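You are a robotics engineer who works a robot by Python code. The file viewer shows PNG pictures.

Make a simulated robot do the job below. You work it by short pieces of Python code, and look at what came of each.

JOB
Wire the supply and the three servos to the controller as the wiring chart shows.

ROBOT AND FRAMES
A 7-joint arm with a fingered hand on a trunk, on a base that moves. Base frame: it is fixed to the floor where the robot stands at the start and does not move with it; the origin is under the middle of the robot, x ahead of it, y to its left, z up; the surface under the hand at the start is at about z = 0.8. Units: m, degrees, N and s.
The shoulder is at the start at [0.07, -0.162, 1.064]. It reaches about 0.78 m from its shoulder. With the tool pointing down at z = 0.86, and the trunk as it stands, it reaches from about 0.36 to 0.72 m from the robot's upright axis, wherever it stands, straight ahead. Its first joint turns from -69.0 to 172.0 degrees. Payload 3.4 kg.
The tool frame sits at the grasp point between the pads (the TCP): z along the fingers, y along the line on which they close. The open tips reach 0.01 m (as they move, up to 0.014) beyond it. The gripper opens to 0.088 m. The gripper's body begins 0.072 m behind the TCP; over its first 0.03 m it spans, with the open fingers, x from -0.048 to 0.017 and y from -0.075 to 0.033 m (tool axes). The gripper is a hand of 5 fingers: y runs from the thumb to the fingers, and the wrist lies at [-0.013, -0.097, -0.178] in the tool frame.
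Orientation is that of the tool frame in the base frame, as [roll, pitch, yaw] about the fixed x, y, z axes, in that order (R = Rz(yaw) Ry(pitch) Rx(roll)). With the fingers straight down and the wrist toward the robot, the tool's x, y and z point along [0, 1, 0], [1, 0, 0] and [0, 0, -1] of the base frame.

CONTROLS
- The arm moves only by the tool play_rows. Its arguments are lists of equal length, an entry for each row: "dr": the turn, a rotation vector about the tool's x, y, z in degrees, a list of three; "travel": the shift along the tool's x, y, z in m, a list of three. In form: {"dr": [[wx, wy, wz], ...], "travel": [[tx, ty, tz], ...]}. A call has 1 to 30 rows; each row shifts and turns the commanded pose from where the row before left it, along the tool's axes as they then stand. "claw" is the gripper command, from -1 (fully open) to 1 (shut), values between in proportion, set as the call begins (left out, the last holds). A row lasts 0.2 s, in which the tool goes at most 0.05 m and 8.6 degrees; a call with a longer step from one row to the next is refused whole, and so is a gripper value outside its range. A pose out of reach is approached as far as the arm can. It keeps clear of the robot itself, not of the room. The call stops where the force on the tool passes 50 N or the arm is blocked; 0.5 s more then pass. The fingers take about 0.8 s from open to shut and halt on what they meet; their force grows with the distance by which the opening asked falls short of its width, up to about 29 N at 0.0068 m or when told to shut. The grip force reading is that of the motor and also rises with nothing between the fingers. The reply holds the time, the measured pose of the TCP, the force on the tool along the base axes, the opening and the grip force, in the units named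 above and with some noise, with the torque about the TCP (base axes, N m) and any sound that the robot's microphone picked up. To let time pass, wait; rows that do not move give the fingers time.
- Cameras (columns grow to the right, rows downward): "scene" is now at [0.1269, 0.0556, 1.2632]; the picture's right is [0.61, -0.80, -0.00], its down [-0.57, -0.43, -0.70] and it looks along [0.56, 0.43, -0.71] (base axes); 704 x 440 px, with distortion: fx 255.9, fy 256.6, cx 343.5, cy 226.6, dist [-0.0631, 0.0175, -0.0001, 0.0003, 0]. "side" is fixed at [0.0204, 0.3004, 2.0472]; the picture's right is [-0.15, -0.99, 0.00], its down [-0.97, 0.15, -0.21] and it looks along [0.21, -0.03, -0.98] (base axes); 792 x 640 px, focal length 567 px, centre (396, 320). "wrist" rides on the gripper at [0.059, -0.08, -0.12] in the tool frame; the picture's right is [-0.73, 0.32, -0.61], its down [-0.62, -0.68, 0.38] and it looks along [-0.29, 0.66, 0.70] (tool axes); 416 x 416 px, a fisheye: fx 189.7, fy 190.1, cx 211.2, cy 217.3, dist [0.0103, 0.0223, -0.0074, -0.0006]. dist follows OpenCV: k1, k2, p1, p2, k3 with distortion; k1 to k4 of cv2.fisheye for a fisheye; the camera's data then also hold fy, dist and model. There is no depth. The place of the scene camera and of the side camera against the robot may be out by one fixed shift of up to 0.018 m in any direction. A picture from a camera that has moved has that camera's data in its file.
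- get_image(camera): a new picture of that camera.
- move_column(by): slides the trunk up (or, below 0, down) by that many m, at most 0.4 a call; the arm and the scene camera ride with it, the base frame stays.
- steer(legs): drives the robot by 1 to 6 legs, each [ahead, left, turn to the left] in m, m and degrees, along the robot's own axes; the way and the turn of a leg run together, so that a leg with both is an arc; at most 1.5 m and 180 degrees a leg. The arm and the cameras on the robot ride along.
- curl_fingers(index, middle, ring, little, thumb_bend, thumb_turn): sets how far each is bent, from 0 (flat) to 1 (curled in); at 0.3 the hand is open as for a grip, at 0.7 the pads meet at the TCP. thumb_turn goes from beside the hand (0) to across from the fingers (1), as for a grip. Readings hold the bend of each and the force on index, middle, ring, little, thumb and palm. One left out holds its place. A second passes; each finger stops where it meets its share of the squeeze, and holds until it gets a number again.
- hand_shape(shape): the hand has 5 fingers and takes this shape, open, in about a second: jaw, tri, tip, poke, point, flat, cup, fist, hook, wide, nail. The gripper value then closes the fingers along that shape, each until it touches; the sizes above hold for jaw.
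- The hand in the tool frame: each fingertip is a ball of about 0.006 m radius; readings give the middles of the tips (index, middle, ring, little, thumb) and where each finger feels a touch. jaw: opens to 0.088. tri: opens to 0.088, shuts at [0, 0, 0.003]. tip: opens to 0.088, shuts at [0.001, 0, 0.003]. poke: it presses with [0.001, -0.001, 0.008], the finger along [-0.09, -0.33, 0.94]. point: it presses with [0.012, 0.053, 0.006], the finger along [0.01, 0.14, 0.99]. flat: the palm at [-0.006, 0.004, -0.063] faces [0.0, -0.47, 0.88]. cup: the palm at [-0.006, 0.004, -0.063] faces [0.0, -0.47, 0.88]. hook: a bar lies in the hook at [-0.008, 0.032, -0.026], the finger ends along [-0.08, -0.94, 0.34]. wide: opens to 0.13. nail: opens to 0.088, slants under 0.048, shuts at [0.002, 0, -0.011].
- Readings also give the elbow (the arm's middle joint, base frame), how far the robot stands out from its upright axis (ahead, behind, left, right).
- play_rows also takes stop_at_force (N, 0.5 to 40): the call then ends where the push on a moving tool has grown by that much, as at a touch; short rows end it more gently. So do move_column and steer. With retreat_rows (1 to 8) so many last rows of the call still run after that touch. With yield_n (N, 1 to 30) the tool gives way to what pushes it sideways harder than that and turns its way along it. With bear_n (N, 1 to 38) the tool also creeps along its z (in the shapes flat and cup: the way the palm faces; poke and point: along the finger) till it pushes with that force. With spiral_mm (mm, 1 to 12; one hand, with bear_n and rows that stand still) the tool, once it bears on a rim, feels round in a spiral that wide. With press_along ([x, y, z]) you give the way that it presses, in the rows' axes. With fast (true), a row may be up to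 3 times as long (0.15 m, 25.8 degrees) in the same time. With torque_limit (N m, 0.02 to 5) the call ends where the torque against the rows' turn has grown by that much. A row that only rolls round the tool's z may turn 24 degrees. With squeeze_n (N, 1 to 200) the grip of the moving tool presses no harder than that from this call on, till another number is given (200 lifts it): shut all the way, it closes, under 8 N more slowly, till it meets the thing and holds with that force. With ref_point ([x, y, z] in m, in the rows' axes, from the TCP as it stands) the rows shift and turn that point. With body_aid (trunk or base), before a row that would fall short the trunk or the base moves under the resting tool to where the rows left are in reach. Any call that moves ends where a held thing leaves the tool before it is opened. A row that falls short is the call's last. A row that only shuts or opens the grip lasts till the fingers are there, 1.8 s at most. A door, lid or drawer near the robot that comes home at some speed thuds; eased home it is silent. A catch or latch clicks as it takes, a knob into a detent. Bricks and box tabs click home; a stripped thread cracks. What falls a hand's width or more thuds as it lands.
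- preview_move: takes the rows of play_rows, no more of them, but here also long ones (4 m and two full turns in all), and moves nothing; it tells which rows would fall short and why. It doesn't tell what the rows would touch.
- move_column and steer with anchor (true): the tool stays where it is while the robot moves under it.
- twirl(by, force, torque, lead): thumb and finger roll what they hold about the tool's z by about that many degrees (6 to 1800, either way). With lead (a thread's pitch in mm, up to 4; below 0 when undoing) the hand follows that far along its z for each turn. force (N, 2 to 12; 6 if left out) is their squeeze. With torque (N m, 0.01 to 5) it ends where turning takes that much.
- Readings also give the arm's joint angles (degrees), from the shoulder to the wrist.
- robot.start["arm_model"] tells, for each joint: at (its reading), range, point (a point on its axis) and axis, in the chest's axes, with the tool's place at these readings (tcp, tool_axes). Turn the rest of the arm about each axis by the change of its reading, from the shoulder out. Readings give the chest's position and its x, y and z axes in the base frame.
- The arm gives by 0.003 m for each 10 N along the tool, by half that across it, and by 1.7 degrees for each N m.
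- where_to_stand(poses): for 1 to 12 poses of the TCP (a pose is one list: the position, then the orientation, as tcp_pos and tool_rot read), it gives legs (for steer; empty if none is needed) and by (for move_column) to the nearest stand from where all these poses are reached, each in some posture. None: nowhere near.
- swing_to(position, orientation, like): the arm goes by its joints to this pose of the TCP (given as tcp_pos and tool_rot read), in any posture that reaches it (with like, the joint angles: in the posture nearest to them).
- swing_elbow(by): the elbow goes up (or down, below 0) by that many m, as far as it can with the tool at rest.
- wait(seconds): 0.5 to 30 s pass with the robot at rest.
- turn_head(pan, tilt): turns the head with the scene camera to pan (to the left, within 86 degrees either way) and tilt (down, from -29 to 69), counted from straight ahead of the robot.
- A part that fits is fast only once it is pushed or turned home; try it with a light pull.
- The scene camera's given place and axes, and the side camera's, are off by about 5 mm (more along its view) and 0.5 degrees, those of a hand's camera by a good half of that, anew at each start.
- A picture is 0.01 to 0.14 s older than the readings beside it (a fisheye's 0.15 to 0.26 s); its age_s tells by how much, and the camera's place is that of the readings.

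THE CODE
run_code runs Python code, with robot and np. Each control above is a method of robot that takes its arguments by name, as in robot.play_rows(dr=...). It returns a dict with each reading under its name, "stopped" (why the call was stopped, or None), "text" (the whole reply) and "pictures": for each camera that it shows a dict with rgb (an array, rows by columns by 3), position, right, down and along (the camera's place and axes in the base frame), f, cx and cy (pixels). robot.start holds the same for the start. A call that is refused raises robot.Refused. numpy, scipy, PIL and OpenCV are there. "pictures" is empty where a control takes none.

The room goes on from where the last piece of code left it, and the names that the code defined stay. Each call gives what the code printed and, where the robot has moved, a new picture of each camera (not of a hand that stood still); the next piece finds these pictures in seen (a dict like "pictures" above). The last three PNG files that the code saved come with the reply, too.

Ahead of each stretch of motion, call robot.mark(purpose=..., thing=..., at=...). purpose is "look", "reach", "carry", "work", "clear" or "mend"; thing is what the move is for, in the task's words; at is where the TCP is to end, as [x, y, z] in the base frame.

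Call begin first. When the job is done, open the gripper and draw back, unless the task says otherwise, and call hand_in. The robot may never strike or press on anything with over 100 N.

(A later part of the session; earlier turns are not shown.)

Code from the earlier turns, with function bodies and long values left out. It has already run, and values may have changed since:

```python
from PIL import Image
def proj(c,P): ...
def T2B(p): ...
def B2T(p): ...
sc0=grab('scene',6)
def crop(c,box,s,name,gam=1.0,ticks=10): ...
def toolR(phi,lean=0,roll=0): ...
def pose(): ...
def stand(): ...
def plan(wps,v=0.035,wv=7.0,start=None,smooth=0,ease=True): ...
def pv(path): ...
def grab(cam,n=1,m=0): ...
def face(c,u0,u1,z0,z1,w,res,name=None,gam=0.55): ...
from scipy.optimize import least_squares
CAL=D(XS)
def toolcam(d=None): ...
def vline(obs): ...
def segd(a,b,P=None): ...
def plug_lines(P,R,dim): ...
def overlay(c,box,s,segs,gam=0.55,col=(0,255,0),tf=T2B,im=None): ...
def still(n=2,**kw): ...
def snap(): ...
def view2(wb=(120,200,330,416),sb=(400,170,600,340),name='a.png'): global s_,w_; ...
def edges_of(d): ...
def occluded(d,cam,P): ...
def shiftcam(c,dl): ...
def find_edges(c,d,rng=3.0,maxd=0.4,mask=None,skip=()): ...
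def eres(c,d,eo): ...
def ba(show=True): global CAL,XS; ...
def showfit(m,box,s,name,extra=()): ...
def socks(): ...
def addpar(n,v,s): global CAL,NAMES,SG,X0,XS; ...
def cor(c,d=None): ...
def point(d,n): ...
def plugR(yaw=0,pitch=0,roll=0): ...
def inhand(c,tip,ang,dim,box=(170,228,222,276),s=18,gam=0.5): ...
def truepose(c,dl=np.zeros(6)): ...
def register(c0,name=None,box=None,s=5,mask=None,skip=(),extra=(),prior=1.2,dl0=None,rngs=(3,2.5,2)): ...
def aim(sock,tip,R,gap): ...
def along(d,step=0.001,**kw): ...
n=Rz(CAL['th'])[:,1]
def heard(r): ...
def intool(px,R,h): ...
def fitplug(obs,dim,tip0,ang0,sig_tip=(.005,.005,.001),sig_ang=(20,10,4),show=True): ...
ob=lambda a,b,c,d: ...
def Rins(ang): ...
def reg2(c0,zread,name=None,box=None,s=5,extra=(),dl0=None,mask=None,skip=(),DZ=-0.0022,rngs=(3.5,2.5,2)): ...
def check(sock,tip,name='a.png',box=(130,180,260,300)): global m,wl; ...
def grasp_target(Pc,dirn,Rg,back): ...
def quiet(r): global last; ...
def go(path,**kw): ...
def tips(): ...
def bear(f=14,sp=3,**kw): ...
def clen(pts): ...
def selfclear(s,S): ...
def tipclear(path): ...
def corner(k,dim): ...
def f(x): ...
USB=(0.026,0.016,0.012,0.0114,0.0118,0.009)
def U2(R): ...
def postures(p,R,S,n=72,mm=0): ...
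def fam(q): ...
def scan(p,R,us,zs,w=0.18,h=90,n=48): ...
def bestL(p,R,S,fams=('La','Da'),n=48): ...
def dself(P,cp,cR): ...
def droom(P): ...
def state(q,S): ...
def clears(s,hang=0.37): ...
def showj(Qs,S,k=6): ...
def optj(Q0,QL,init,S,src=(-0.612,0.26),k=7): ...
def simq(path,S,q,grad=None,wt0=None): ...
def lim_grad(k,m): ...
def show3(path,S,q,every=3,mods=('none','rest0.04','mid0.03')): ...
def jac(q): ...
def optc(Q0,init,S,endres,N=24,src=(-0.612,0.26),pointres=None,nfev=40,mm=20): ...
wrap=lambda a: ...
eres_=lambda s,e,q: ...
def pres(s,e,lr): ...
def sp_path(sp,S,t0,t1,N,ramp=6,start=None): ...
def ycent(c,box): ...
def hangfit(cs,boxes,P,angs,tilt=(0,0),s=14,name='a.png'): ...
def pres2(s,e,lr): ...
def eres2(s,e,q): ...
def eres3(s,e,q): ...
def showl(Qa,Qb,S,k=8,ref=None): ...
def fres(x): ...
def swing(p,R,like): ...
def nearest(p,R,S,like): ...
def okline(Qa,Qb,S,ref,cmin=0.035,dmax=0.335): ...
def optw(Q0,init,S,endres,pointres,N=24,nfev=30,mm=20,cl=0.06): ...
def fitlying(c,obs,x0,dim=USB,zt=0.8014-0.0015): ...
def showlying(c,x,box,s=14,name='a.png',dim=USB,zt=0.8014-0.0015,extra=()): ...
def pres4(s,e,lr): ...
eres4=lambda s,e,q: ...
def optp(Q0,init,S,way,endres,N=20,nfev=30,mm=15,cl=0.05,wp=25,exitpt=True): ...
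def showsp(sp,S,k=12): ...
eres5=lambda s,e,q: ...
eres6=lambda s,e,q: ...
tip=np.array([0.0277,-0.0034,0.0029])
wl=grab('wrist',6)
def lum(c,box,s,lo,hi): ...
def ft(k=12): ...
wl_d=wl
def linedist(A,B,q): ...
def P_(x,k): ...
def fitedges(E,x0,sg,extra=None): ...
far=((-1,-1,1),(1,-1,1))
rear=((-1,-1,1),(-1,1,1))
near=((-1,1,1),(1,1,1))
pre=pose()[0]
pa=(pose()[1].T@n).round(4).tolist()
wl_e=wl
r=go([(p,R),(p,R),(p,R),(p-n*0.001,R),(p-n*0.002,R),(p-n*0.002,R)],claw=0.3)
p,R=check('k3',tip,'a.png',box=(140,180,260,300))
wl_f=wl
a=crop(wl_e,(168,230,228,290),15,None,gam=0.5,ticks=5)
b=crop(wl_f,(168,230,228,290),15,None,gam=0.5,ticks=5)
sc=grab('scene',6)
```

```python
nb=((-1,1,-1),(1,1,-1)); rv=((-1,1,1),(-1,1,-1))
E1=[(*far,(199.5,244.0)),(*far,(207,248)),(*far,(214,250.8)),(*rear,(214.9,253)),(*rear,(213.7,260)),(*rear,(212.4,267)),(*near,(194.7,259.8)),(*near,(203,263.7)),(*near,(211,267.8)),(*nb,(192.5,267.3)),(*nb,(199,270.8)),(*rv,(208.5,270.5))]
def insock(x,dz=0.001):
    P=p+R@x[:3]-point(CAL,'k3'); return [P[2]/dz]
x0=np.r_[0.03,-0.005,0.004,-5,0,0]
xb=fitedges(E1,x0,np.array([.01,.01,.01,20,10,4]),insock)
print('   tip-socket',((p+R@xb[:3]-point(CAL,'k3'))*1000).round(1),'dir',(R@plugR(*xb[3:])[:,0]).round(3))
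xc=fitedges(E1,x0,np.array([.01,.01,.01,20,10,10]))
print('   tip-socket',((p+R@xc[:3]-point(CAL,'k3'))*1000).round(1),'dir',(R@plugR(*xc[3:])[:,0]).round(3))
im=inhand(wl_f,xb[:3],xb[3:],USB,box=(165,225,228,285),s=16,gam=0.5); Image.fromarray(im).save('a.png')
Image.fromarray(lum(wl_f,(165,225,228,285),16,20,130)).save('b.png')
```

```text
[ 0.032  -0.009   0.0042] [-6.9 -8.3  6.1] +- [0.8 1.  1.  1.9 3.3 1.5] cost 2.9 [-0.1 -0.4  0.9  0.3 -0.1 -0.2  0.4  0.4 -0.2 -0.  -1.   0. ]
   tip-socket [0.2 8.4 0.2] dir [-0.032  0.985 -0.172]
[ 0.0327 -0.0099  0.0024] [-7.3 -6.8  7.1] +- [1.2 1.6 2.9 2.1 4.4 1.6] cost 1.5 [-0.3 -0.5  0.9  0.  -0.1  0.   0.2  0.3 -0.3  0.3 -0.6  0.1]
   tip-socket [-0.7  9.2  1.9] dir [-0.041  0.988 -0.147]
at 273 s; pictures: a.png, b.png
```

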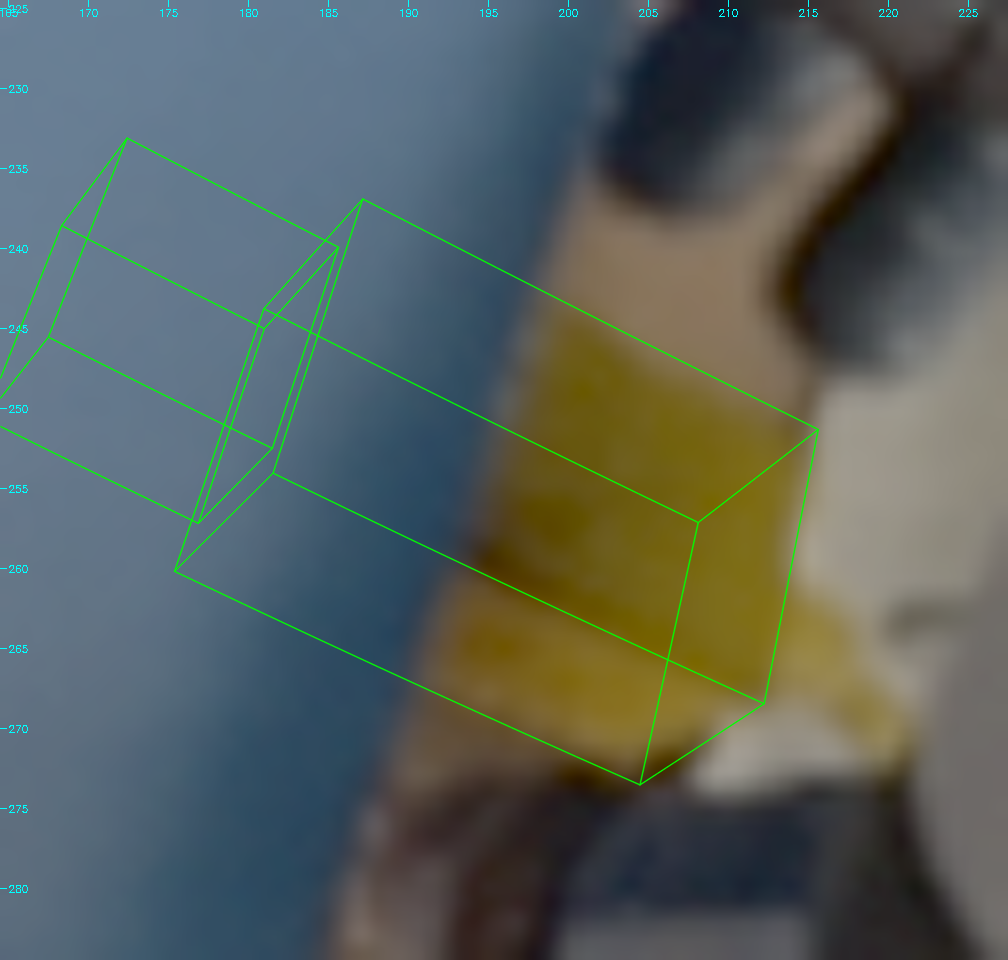

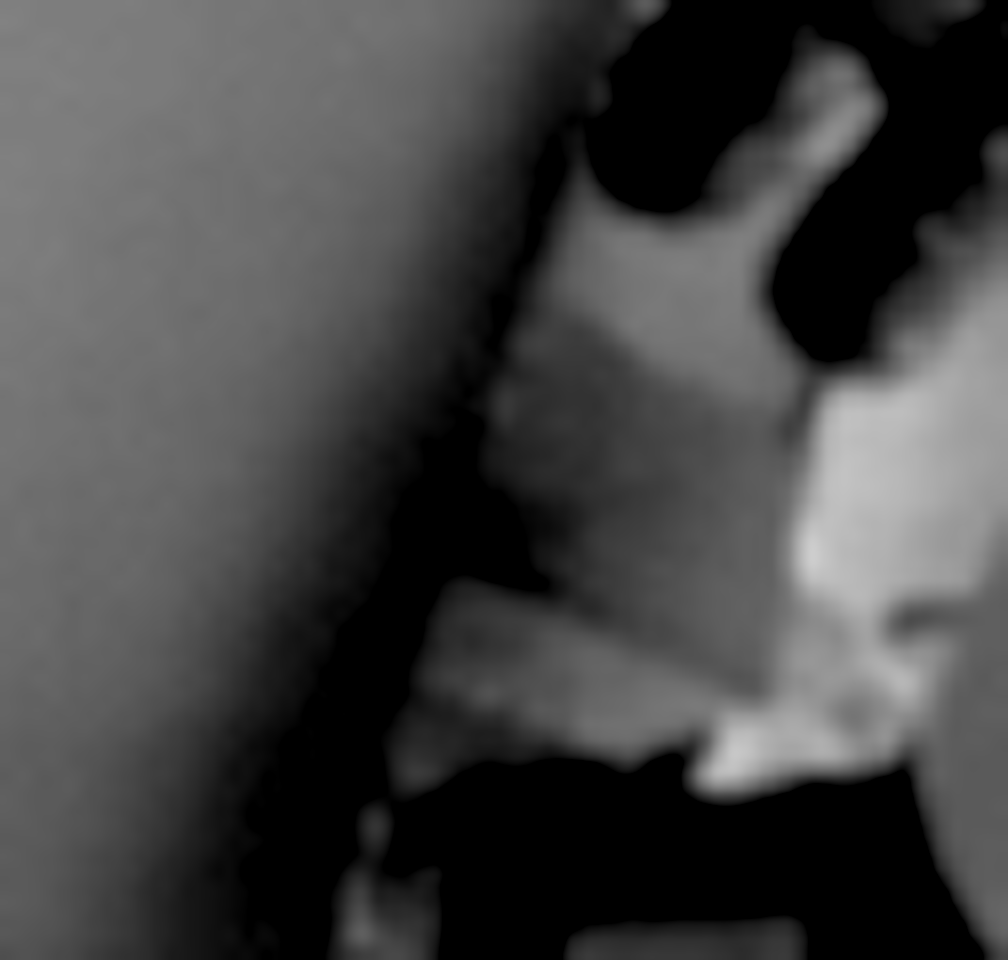

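```python
Rp=R@plugR(*xb[3:]); C=p+R@xb[:3]-Rp[:,0]*(USB[0]/2+USB[3])
off=pose()[0]-p
print('true',p,'off',off,'C',C,'sock',point(CAL,'k3'))
Rg=toolR(91,0,0); pg=C-Rg@np.array([0.0015,-0.0027,0.002])+off
print(pg,pg-pose()[0])
path=plan([(pg,Rg)],v=0.004,wv=2.5)
qs=pv(path) 
print(len(path),qs)
```

```text
true [0.1626 0.4252 0.8352] off [ 0.0001 -0.0005  0.0015] C [0.1572 0.4336 0.8341] sock [0.1562 0.4493 0.8297]
[0.16   0.4317 0.8376] [-0.0027  0.007   0.0009]
every row is in reach
fingertips at the last pose, as now bent (base frame): [[0.467, 0.081, 0.835], [0.454, 0.073, 0.835], [0.428, 0.089, 0.885], [0.42, 0.084, 0.89], [0.437, 0.114, 0.836]]
5 None
at 273 s; pictures: scene, wrist, side
```

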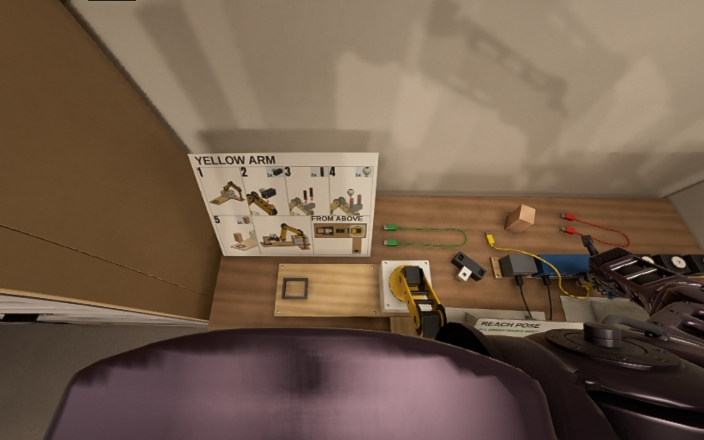

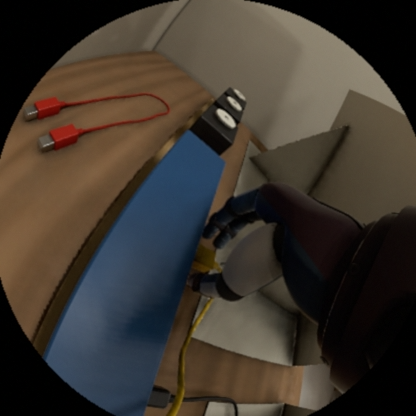

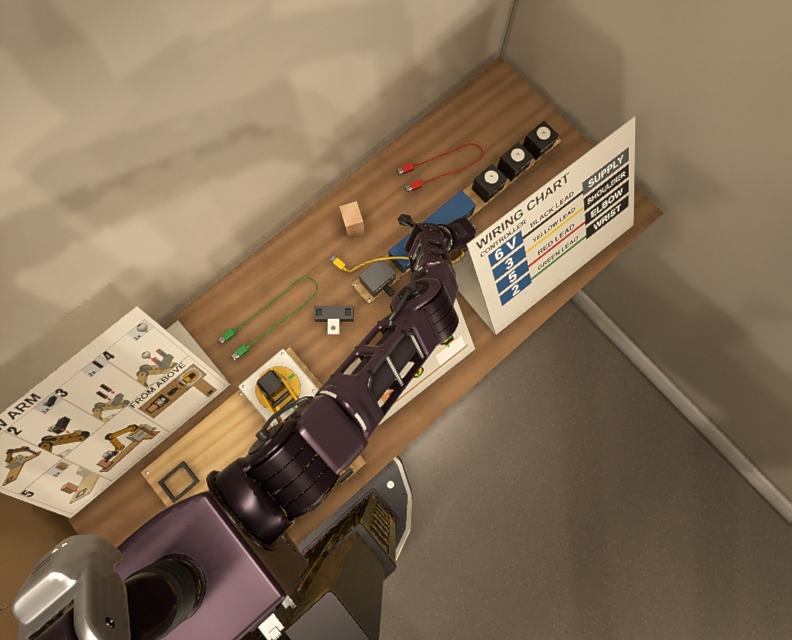

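```python
pg=np.array([0.1600,0.4307,0.8366])
robot.mark(purpose='mend',thing='yellow plug in port 3, fresh grip',at=T2B(pg).tolist())
r=go(plan([(pg,Rg)],v=0.004,wv=2.5))
p,R=check('k3',tip,'a.png',box=(140,180,260,300)); wl_g=wl
xg=np.r_[R.T@(C+Rp[:,0]*(USB[0]/2+USB[3])-p),0,0,0]
def angof(Rt):
    "yaw, pitch, roll of a plug whose axes in the tool frame are Rt"
    s=least_squares(lambda a:(plugR(*a)-Rt).ravel(),np.zeros(3)); return s.x
xg[3:]=angof(R.T@Rp); print(xg)
im=inhand(wl_g,xg[:3],xg[3:],USB,box=(170,225,233,285),s=16,gam=0.5); Image.fromarray(im).save('b.png')
```

```text
t 274.5 stop  p [0.1597 0.4291 0.8369] phi 91.0 zdir [ 0.003  0.002 -1.   ] F [-0.6 -0.1  0.3] w 0.032 gf 0.0
   q [18.2, 69.5, -69.6, 47.3, -131.5, 32.1, -74.6] el [-0.067  0.287  1.21 ] stand [-0.506  0.166 90.146  1.331]
reg [-2.83  1.89 -2.21  0.04 -0.42  0.07] n 189 mad 0.26 tip-socket [-0.9  9.5  2.7]
[  0.0266  -0.0023   0.0054  -0.9626 -10.0618   4.3394]
at 275 s; pictures: scene, wrist, side, a.png, b.png
```

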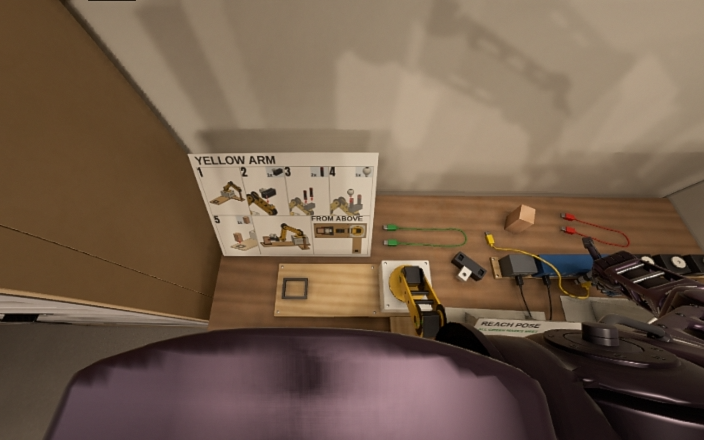

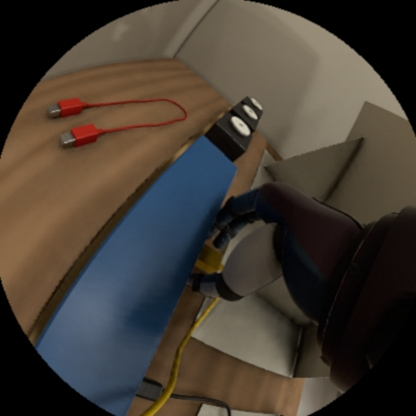

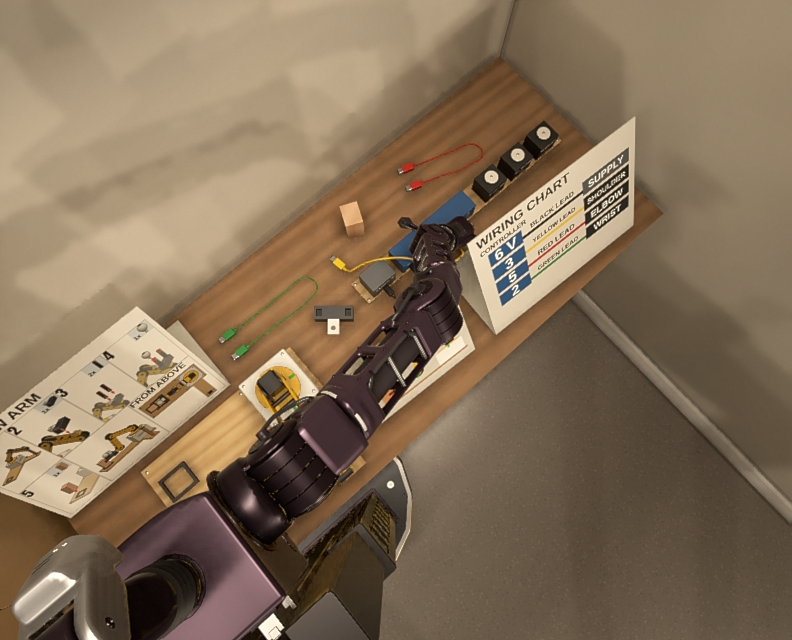

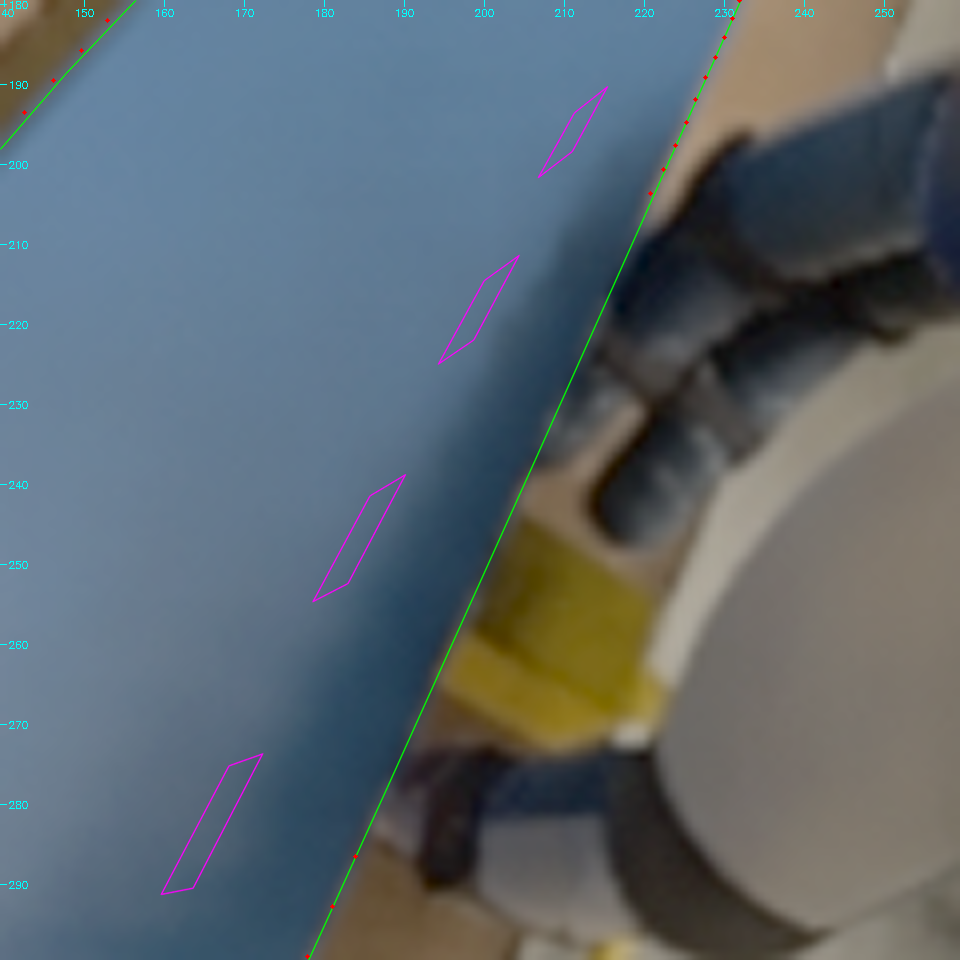

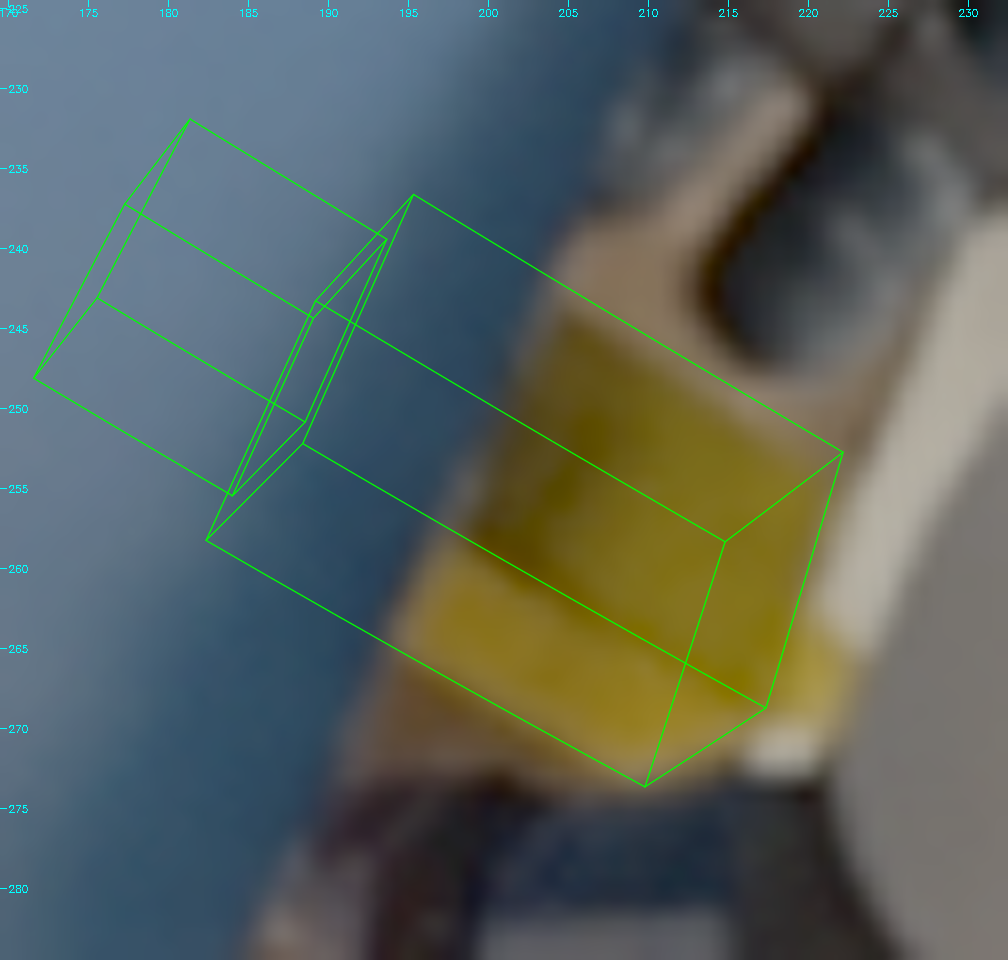

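```python
r=still(1,claw=1,squeeze_n=11)
print(heard(r),B2T(np.array(r['wrist_torque'])).round(2),r['fingertips'],r.get('touch'),r['finger forces'])
p,R=check('k3',tip,'a.png',box=(140,180,260,300)); wl_h=wl
im=inhand(wl_h,xg[:3],xg[3:],USB,box=(170,225,233,285),s=16,gam=0.5); Image.fromarray(im).save('a.png')
```

```text
t 276.5 stop None p [0.1597 0.4287 0.8366] phi 90.9 zdir [ 0.003  0.002 -1.   ] F [-0.2  0.   0.3] w 0.0128 gf 10.9
   q [18.2, 69.5, -69.6, 47.3, -131.5, 32.1, -74.6] el [-0.067  0.287  1.21 ] stand [-0.506  0.166 90.146  1.331]
[] [-0.01 -0.02  0.02] [[0.0087, 0.0116, 0.0026], [-0.0072, 0.0114, 0.0034], [-0.0204, -0.006, -0.051], [-0.03, -0.0062, -0.0561], [-0.0001, -0.0123, 0.0021]] [[0.007, 0.0082, 0.0028], [-0.007, 0.0092, 0.0028], None, None, [0.0004, -0.0081, 0.0027]] [4.5, 5.5, 0.0, 0.1, 10.3, 0.0]
reg [-3.87  1.17 -2.28  0.03 -0.51  0.11] n 191 mad 0.27 tip-socket [-1.7  8.5  2.6]
at 276 s; pictures: scene, wrist, side, a.png
```

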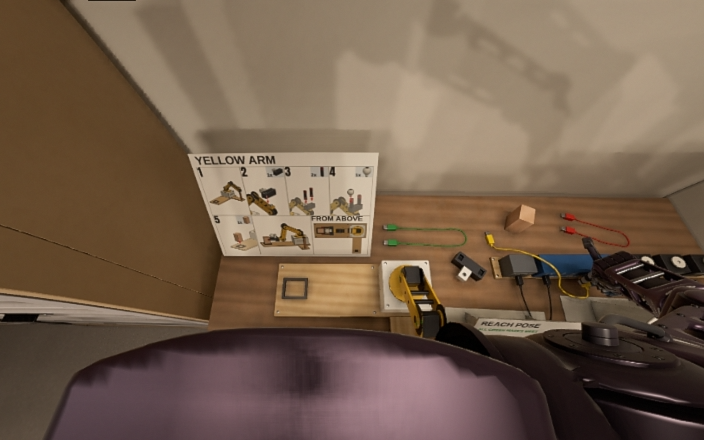

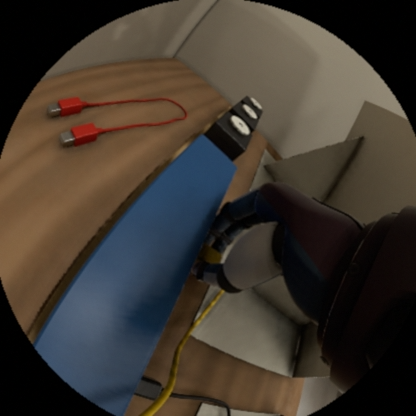

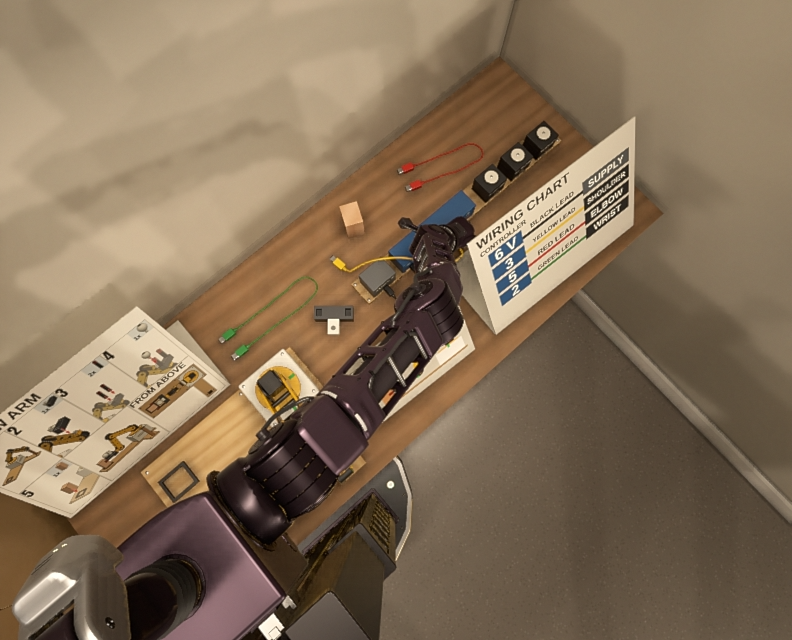

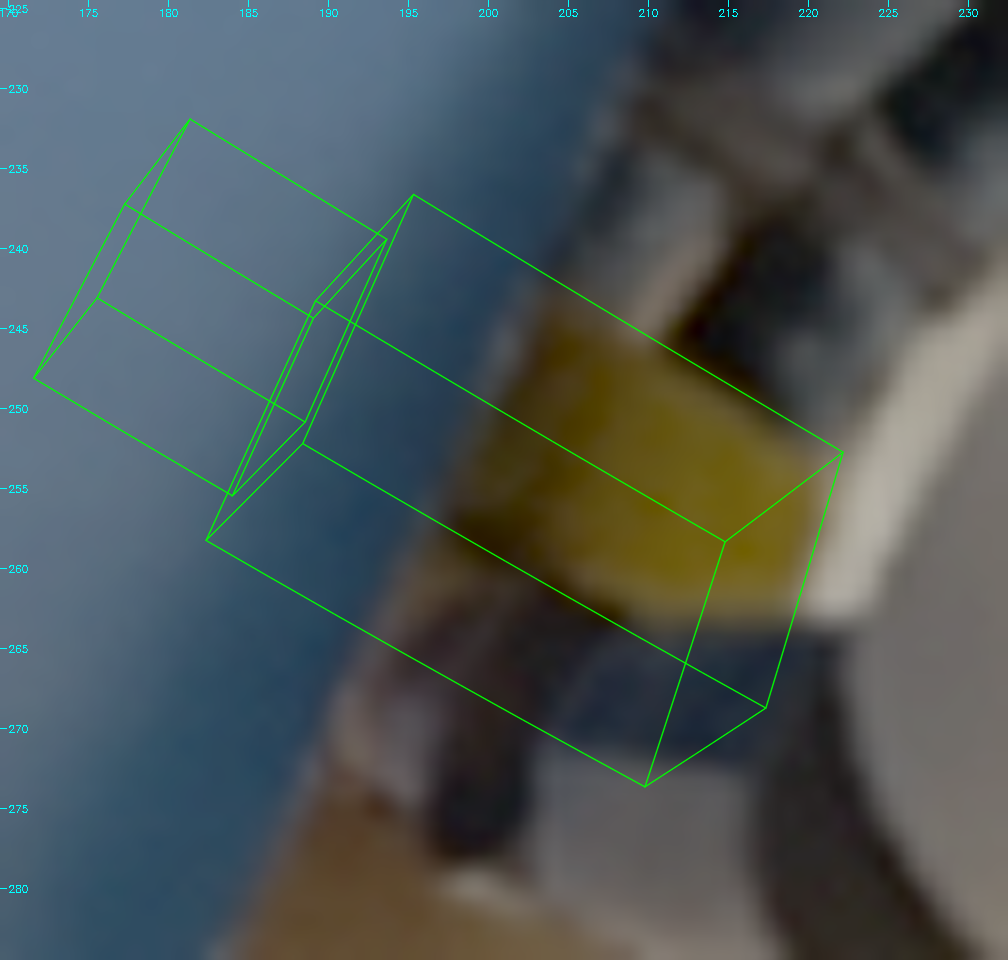

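```python
Image.fromarray(np.hstack([lum(wl_h,(185,235,230,280),20,10,130),lum(wl_g,(185,235,230,280),20,10,130)])).save('a.png')
def contacts(r):
    T=[np.array(r['touch'][i]) for i in (0,1,4)]; Cc=[np.array(r['fingertips'][i]) for i in (0,1,4)]
    def ex(x):
        Rp=plugR(*x[3:]); lat=lambda P:-(P-x[:3])@Rp[:,1]
        return [(lat(T[0])-0.0082)/0.0007,(lat(T[1])-0.0082)/0.0007,(lat(T[2])+0.0082)/0.0007,(lat(Cc[0])-0.0116)/0.0008,(lat(Cc[1])-0.0116)/0.0008,(lat(Cc[2])+0.0118)/0.0008]
    return ex
E2=[(*far,(204.5,243.5)),(*far,(213,247.6)),(*far,(220,251.8)),(*rear,(221,254)),(*rear,(219,262))]
ex=contacts(last)
xh=fitedges(E2,xg,np.array([.01,.01,.01,20,10,3]),lambda x:np.r_[ex(x),insock(x,0.0015)])
print('   tip-socket',((p+R@xh[:3]-point(CAL,'k3'))*1000).round(1),'dir',(R@plugR(*xh[3:])[:,0]).round(3))
im=inhand(wl_h,xh[:3],xh[3:],USB,box=(170,225,233,285),s=16,gam=0.5); Image.fromarray(im).save('b.png')
```

```text
[ 0.0254 -0.0019  0.0066] [-4.3 -7.   4.7] +- [0.5 0.9 1.2 2.  2.7 2.8] cost 2.0 [-0.9  0.5  0.1 -0.1  0.1]
   tip-socket [-0.1  6.2 -1.1] dir [-0.091  0.989 -0.12 ]
at 276 s; pictures: a.png, b.png
```

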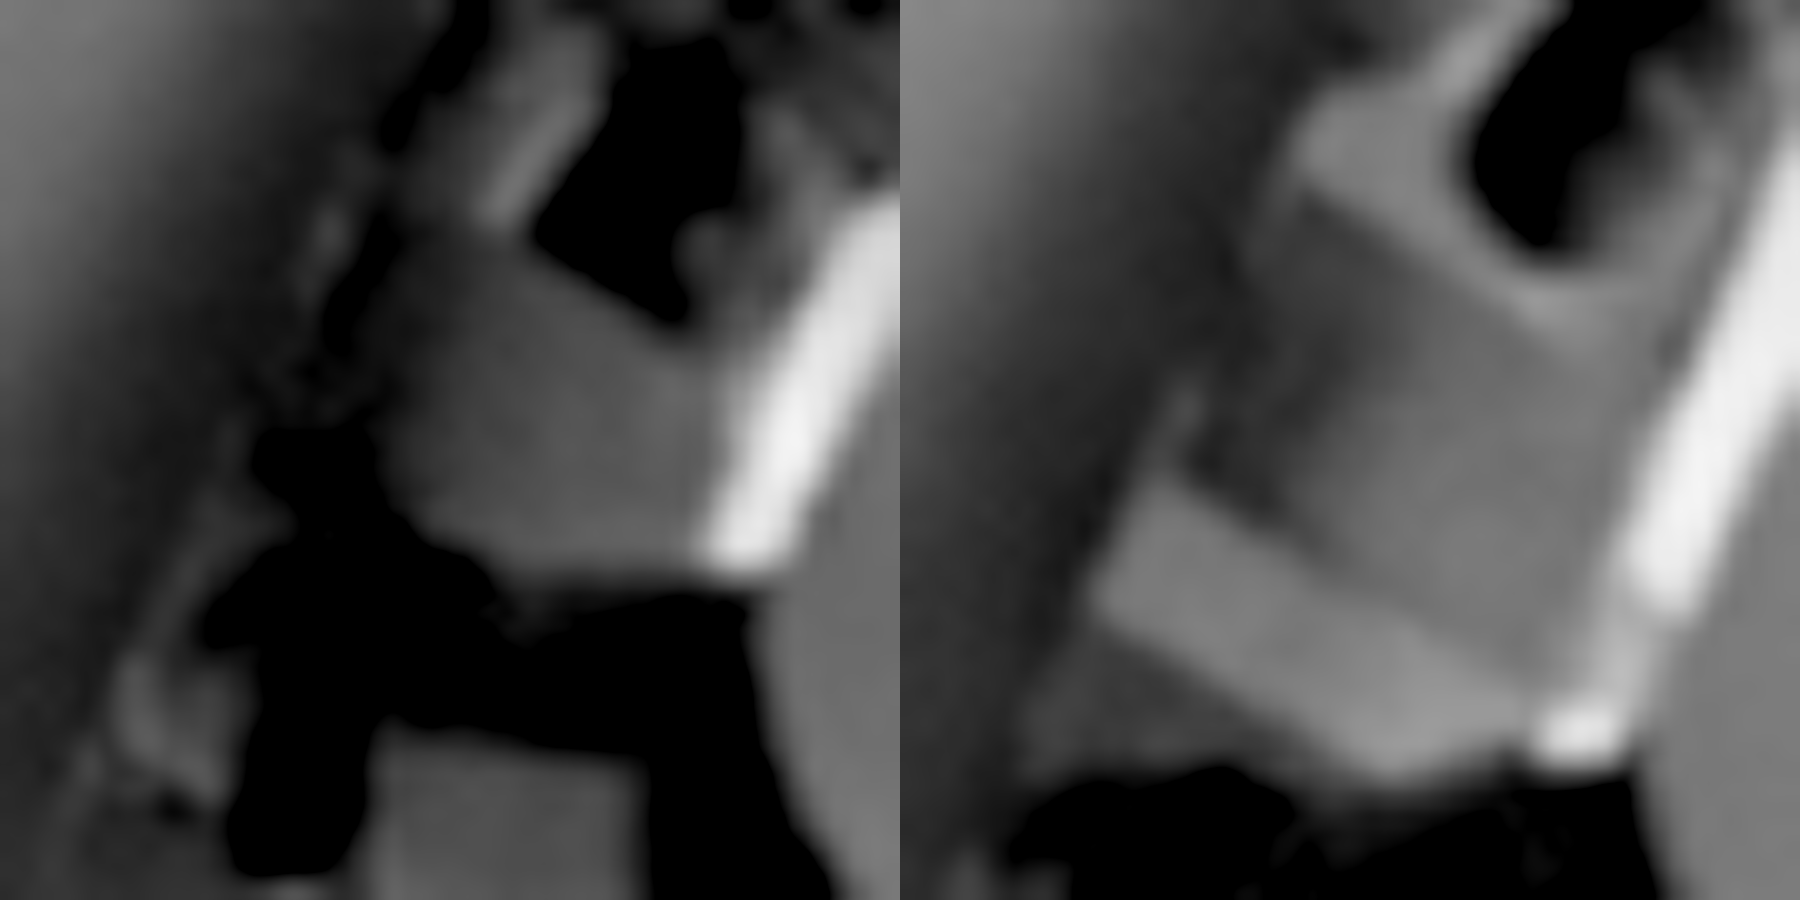

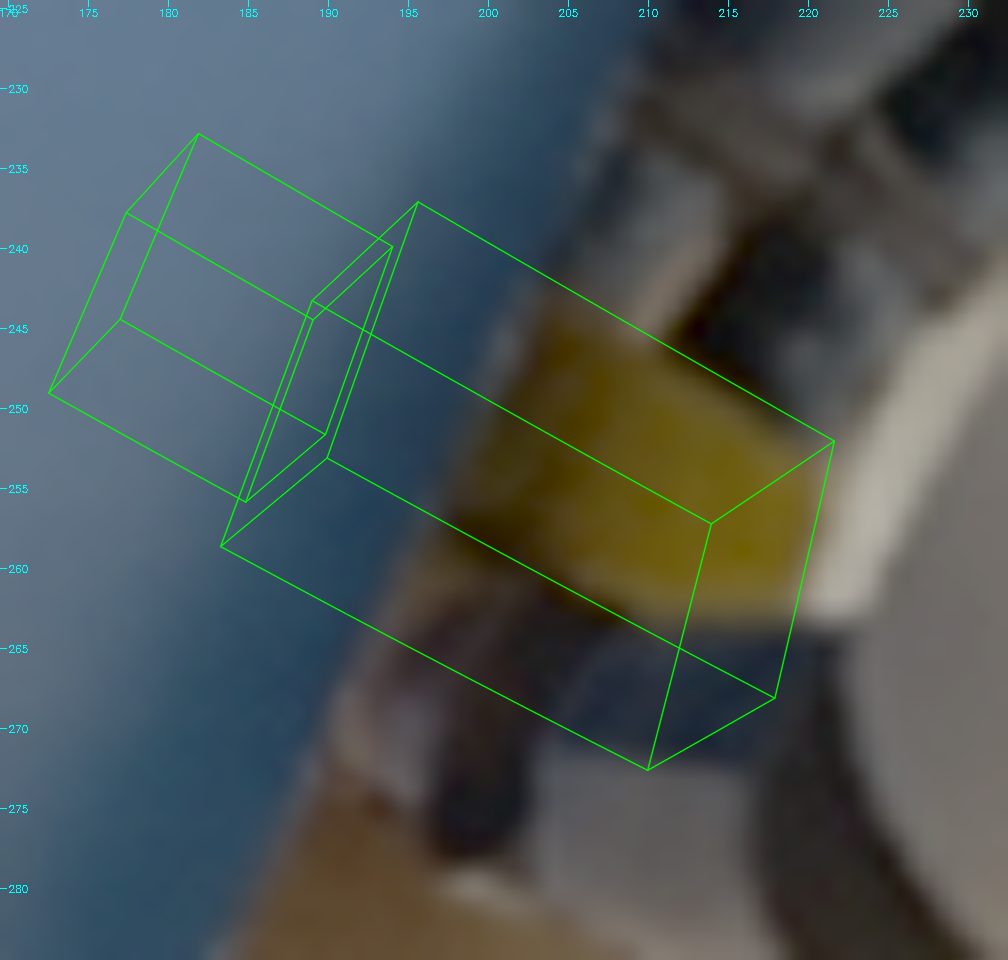

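```python
p0_,R0__=pose()
piv=np.array([0.022,-0.0017,0.006])
R1=toolR(87,-5,-2)
p1=p0_+R0__@piv-R1@piv
print(p1-p0_,(R1@plugR(*xh[3:])).round(3))
path=plan([(p1,R1)],v=0.004,wv=1.5)
S=stand(); q=np.array(last['joint angles'])
show3(path,S,q,every=2)
```

```text
[-0.0016 -0.0005 -0.0019] [[-0.021 -0.999  0.041]
 [ 0.999 -0.02   0.039]
 [-0.038  0.041  0.998]]
none min room 0.024 self 0.210 lead 1.000 1.000 at [5 0 0 0] margin 24 at 5 err 0.000 end [  15.   69.  -68.   49. -140.   31.  -60.] [-0.07  0.28  1.21]
rest0.04 min room 0.024 self 0.210 lead 1.000 1.000 at [5 0 0 0] margin 27 at 5 err 0.000 end [  25.   70.  -85.   49. -137.   29.  -54.] [-0.07  0.29  1.21]
     0 [0.16 0.43 0.84] [  20.   69.  -73.   46. -131.   31.  -73.] [-0.07  0.29  1.21] [0.026 0.21  1.    1.   ]
     2 [0.16 0.43 0.84] [  22.   70.  -78.   48. -133.   30.  -65.] [-0.07  0.29  1.21] [0.025 0.211 1.    1.   ]
     4 [0.16 0.43 0.83] [  24.   70.  -83.   49. -136.   29.  -57.] [-0.07  0.29  1.21] [0.024 0.211 1.    1.   ]
mid0.03 min room 0.024 self 0.210 lead 1.000 1.000 at [5 0 0 0] margin 24 at 5 err 0.000 end [  16.   69.  -69.   49. -140.   31.  -60.] [-0.07  0.28  1.21]
at 276 s; pictures: none, as the robot has not moved
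```

```python
robot.mark(purpose='work',thing='yellow plug into port 3',at=T2B(p1+n*0.004).tolist())
r=go(plan([(p1,R1)],v=0.004,wv=2.0))
def rep(r): print('   ',heard(r),'T',B2T(np.array(r['wrist_torque'])).round(2),[r['fingertips'][i] for i in (0,1,4)],r['finger forces'],'mF',B2T(r['mean force']).round(1) if 'mean force' in r else '')
rep(r)
if not heard(r):
    r=bear(10,0,k=8); rep(r)
p,R=check('k3',xh[:3],'a.png',box=(140,180,260,300)); wl_i=wl
im=inhand(wl_i,xh[:3],xh[3:],USB,box=(170,225,233,285),s=16,gam=0.5); Image.fromarray(im).save('b.png')
```

```text
t 278.0 stop  p [0.157  0.4292 0.8359] phi 87.4 zdir [ 0.037  0.082 -0.996] F [0.5 0.2 1.8] w 0.0131 gf 11.1
   q [15.1, 70.2, -68.1, 50.6, -139.9, 32.0, -59.9] el [-0.066  0.282  1.207] stand [-0.506  0.166 90.146  1.331]
    [] T [0.   0.   0.02] [[0.0087, 0.0116, 0.0026], [-0.0072, 0.0114, 0.0034], [-0.0001, -0.0123, 0.0021]] [4.4, 6.9, 0.0, 0.1, 10.7, 0.1] mF 
t 279.7 stop  p [0.159  0.4326 0.8366] phi 87.3 zdir [ 0.039  0.078 -0.996] F [ -0.5 -10.    0.2] w 0.0132 gf 11.2
   q [16.2, 69.5, -68.1, 49.7, -139.1, 32.7, -61.7] el [-0.068  0.286  1.206] stand [-0.506  0.163 90.133  1.33 ]
    None [] ['mean force: [-4.95, -4.33, 1.49]'] [1.9 3.4 0.7] [-0.03, 0.04, 0.0]
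   tips [0.0068, 0.0111, 0.003] [-0.0009, -0.0121, 0.0023] touch [[0.0067, 0.0082, 0.0028], [-0.0075, 0.0091, 0.0033], None, None, [-0.0004, -0.0077, 0.0018]] [4.5, 6.5, 0.0, 0.0, 10.7, 0.0]
    [] T [-0.05 -0.    0.  ] [[0.0068, 0.0111, 0.003], [-0.0072, 0.0114, 0.0034], [-0.0009, -0.0121, 0.0023]] [4.5, 6.5, 0.0, 0.0, 10.7, 0.0] mF [ 1.  -6.5  1.5]
reg [-4.35  1.13 -2.    0.05 -0.42  0.08] n 187 mad 0.37 tip-socket [-0.1  8.9  0.5]
at 280 s; pictures: scene, wrist, side, a.png, b.png
```

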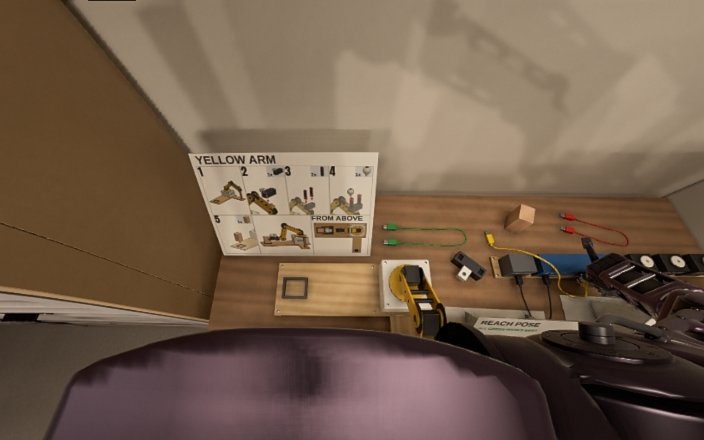

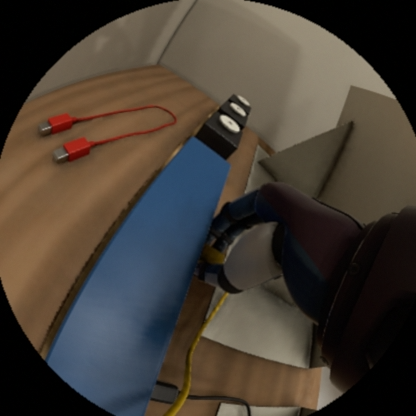

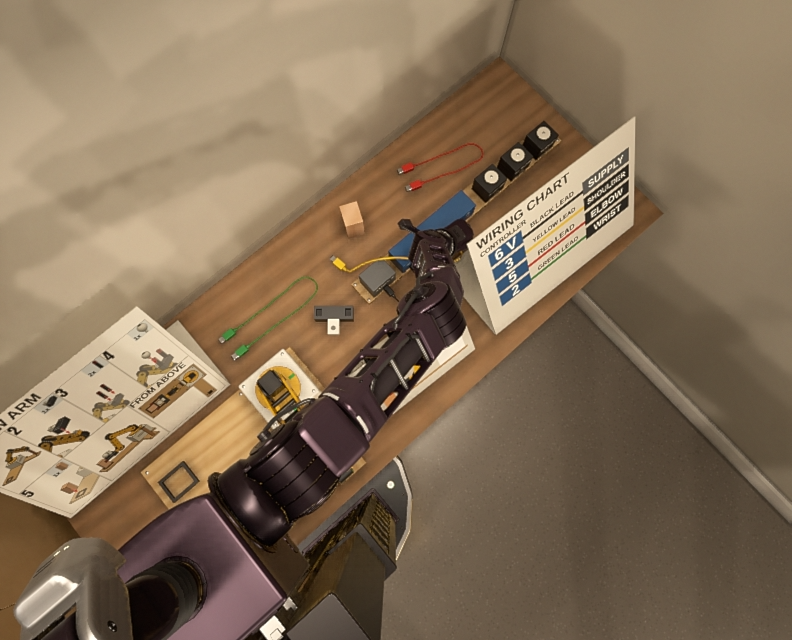

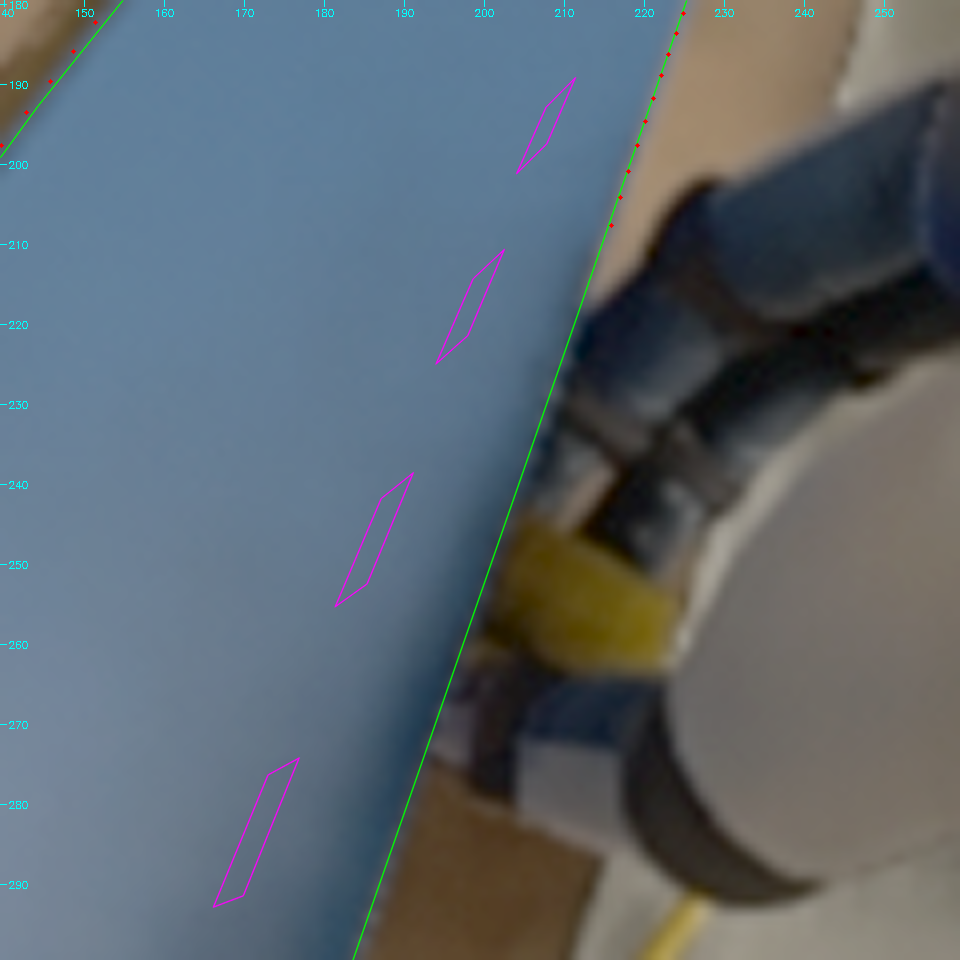

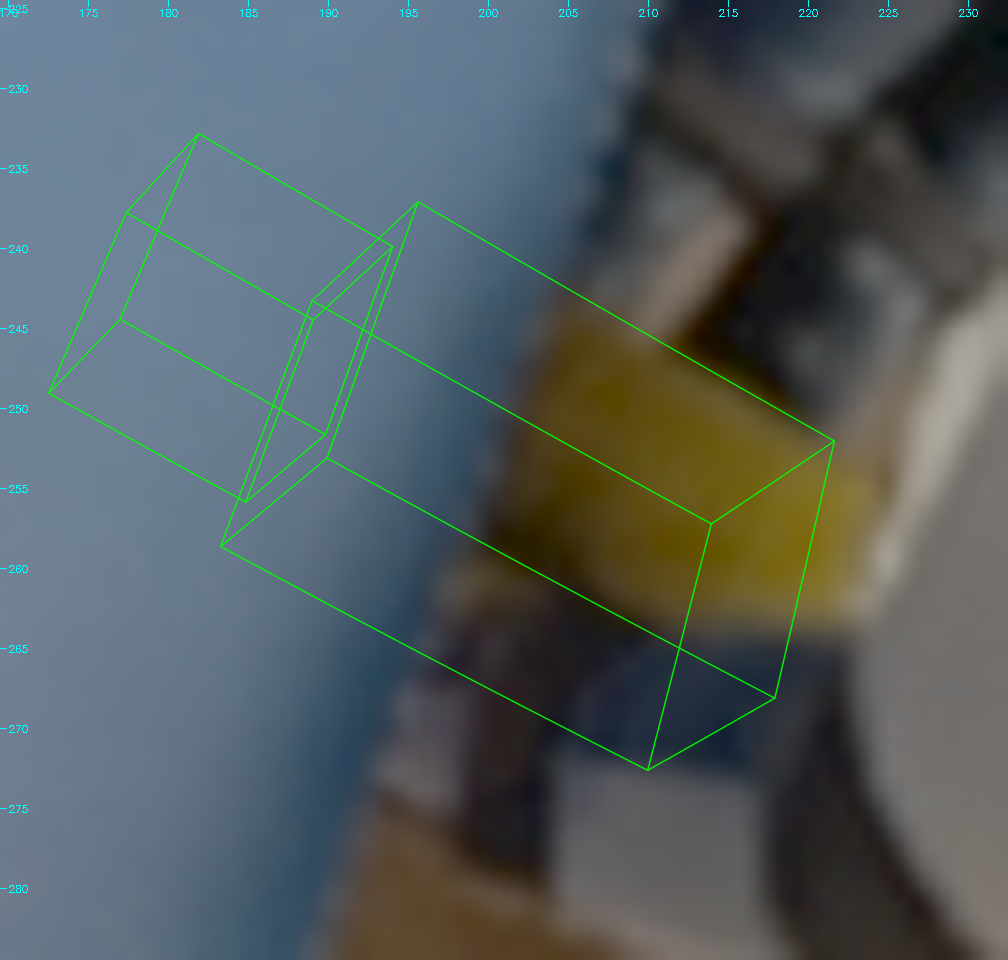

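```python
w9=grab('wrist',8)
crop(w9,(30,105,110,170),16,'a.png',gam=0.7)
c_=cor(sc0) if 'st' in sc0 else sc0
face(c_,0.02,0.36,0.80,0.875,0.4493,0.0002,'b.png',gam=0.6)
for k in ['wr0','wr1','wr2','wr3','wr4','wY0','wy7','wb4','sc1','sc3','sc8']:
    c=globals()[k]; print(k,B2T(np.array(c['position'])).round(3),proj(c,T2B(point(CAL,'k3')))[0].round(),proj(c,T2B(point(CAL,'v1')))[0].round())
```

```text
wr0 [0.408 0.189 1.088] [-15. 113.] [ 58. 127.]
wr1 [0.409 0.189 1.348] [  9. 188.] [ 59. 198.]
wr2 [0.408 0.188 1.348] [ 10. 188.] [ 60. 197.]
wr3 [0.348 0.399 1.241] [ 92. 207.] [102. 279.]
wr4 [0.345 0.374 1.   ] [184. 165.] [153. 283.]
wY0 [-0.203  0.458  1.12 ] [250. 378.] [286. 383.]
wy7 [0.016 0.305 1.208] [157. 310.] [122. 358.]
wb4 [0.139 0.447 1.3  ] [218. 161.] [164. 129.]
sc1 [0.022 0.137 1.52 ] [402. 326.] [460. 329.]
sc3 [0.003 0.297 1.49 ] [403. 277.] [463. 275.]
sc8 [0.003 0.297 1.602] [395. 285.] [447. 284.]
at 280 s; pictures: a.png, b.png
```

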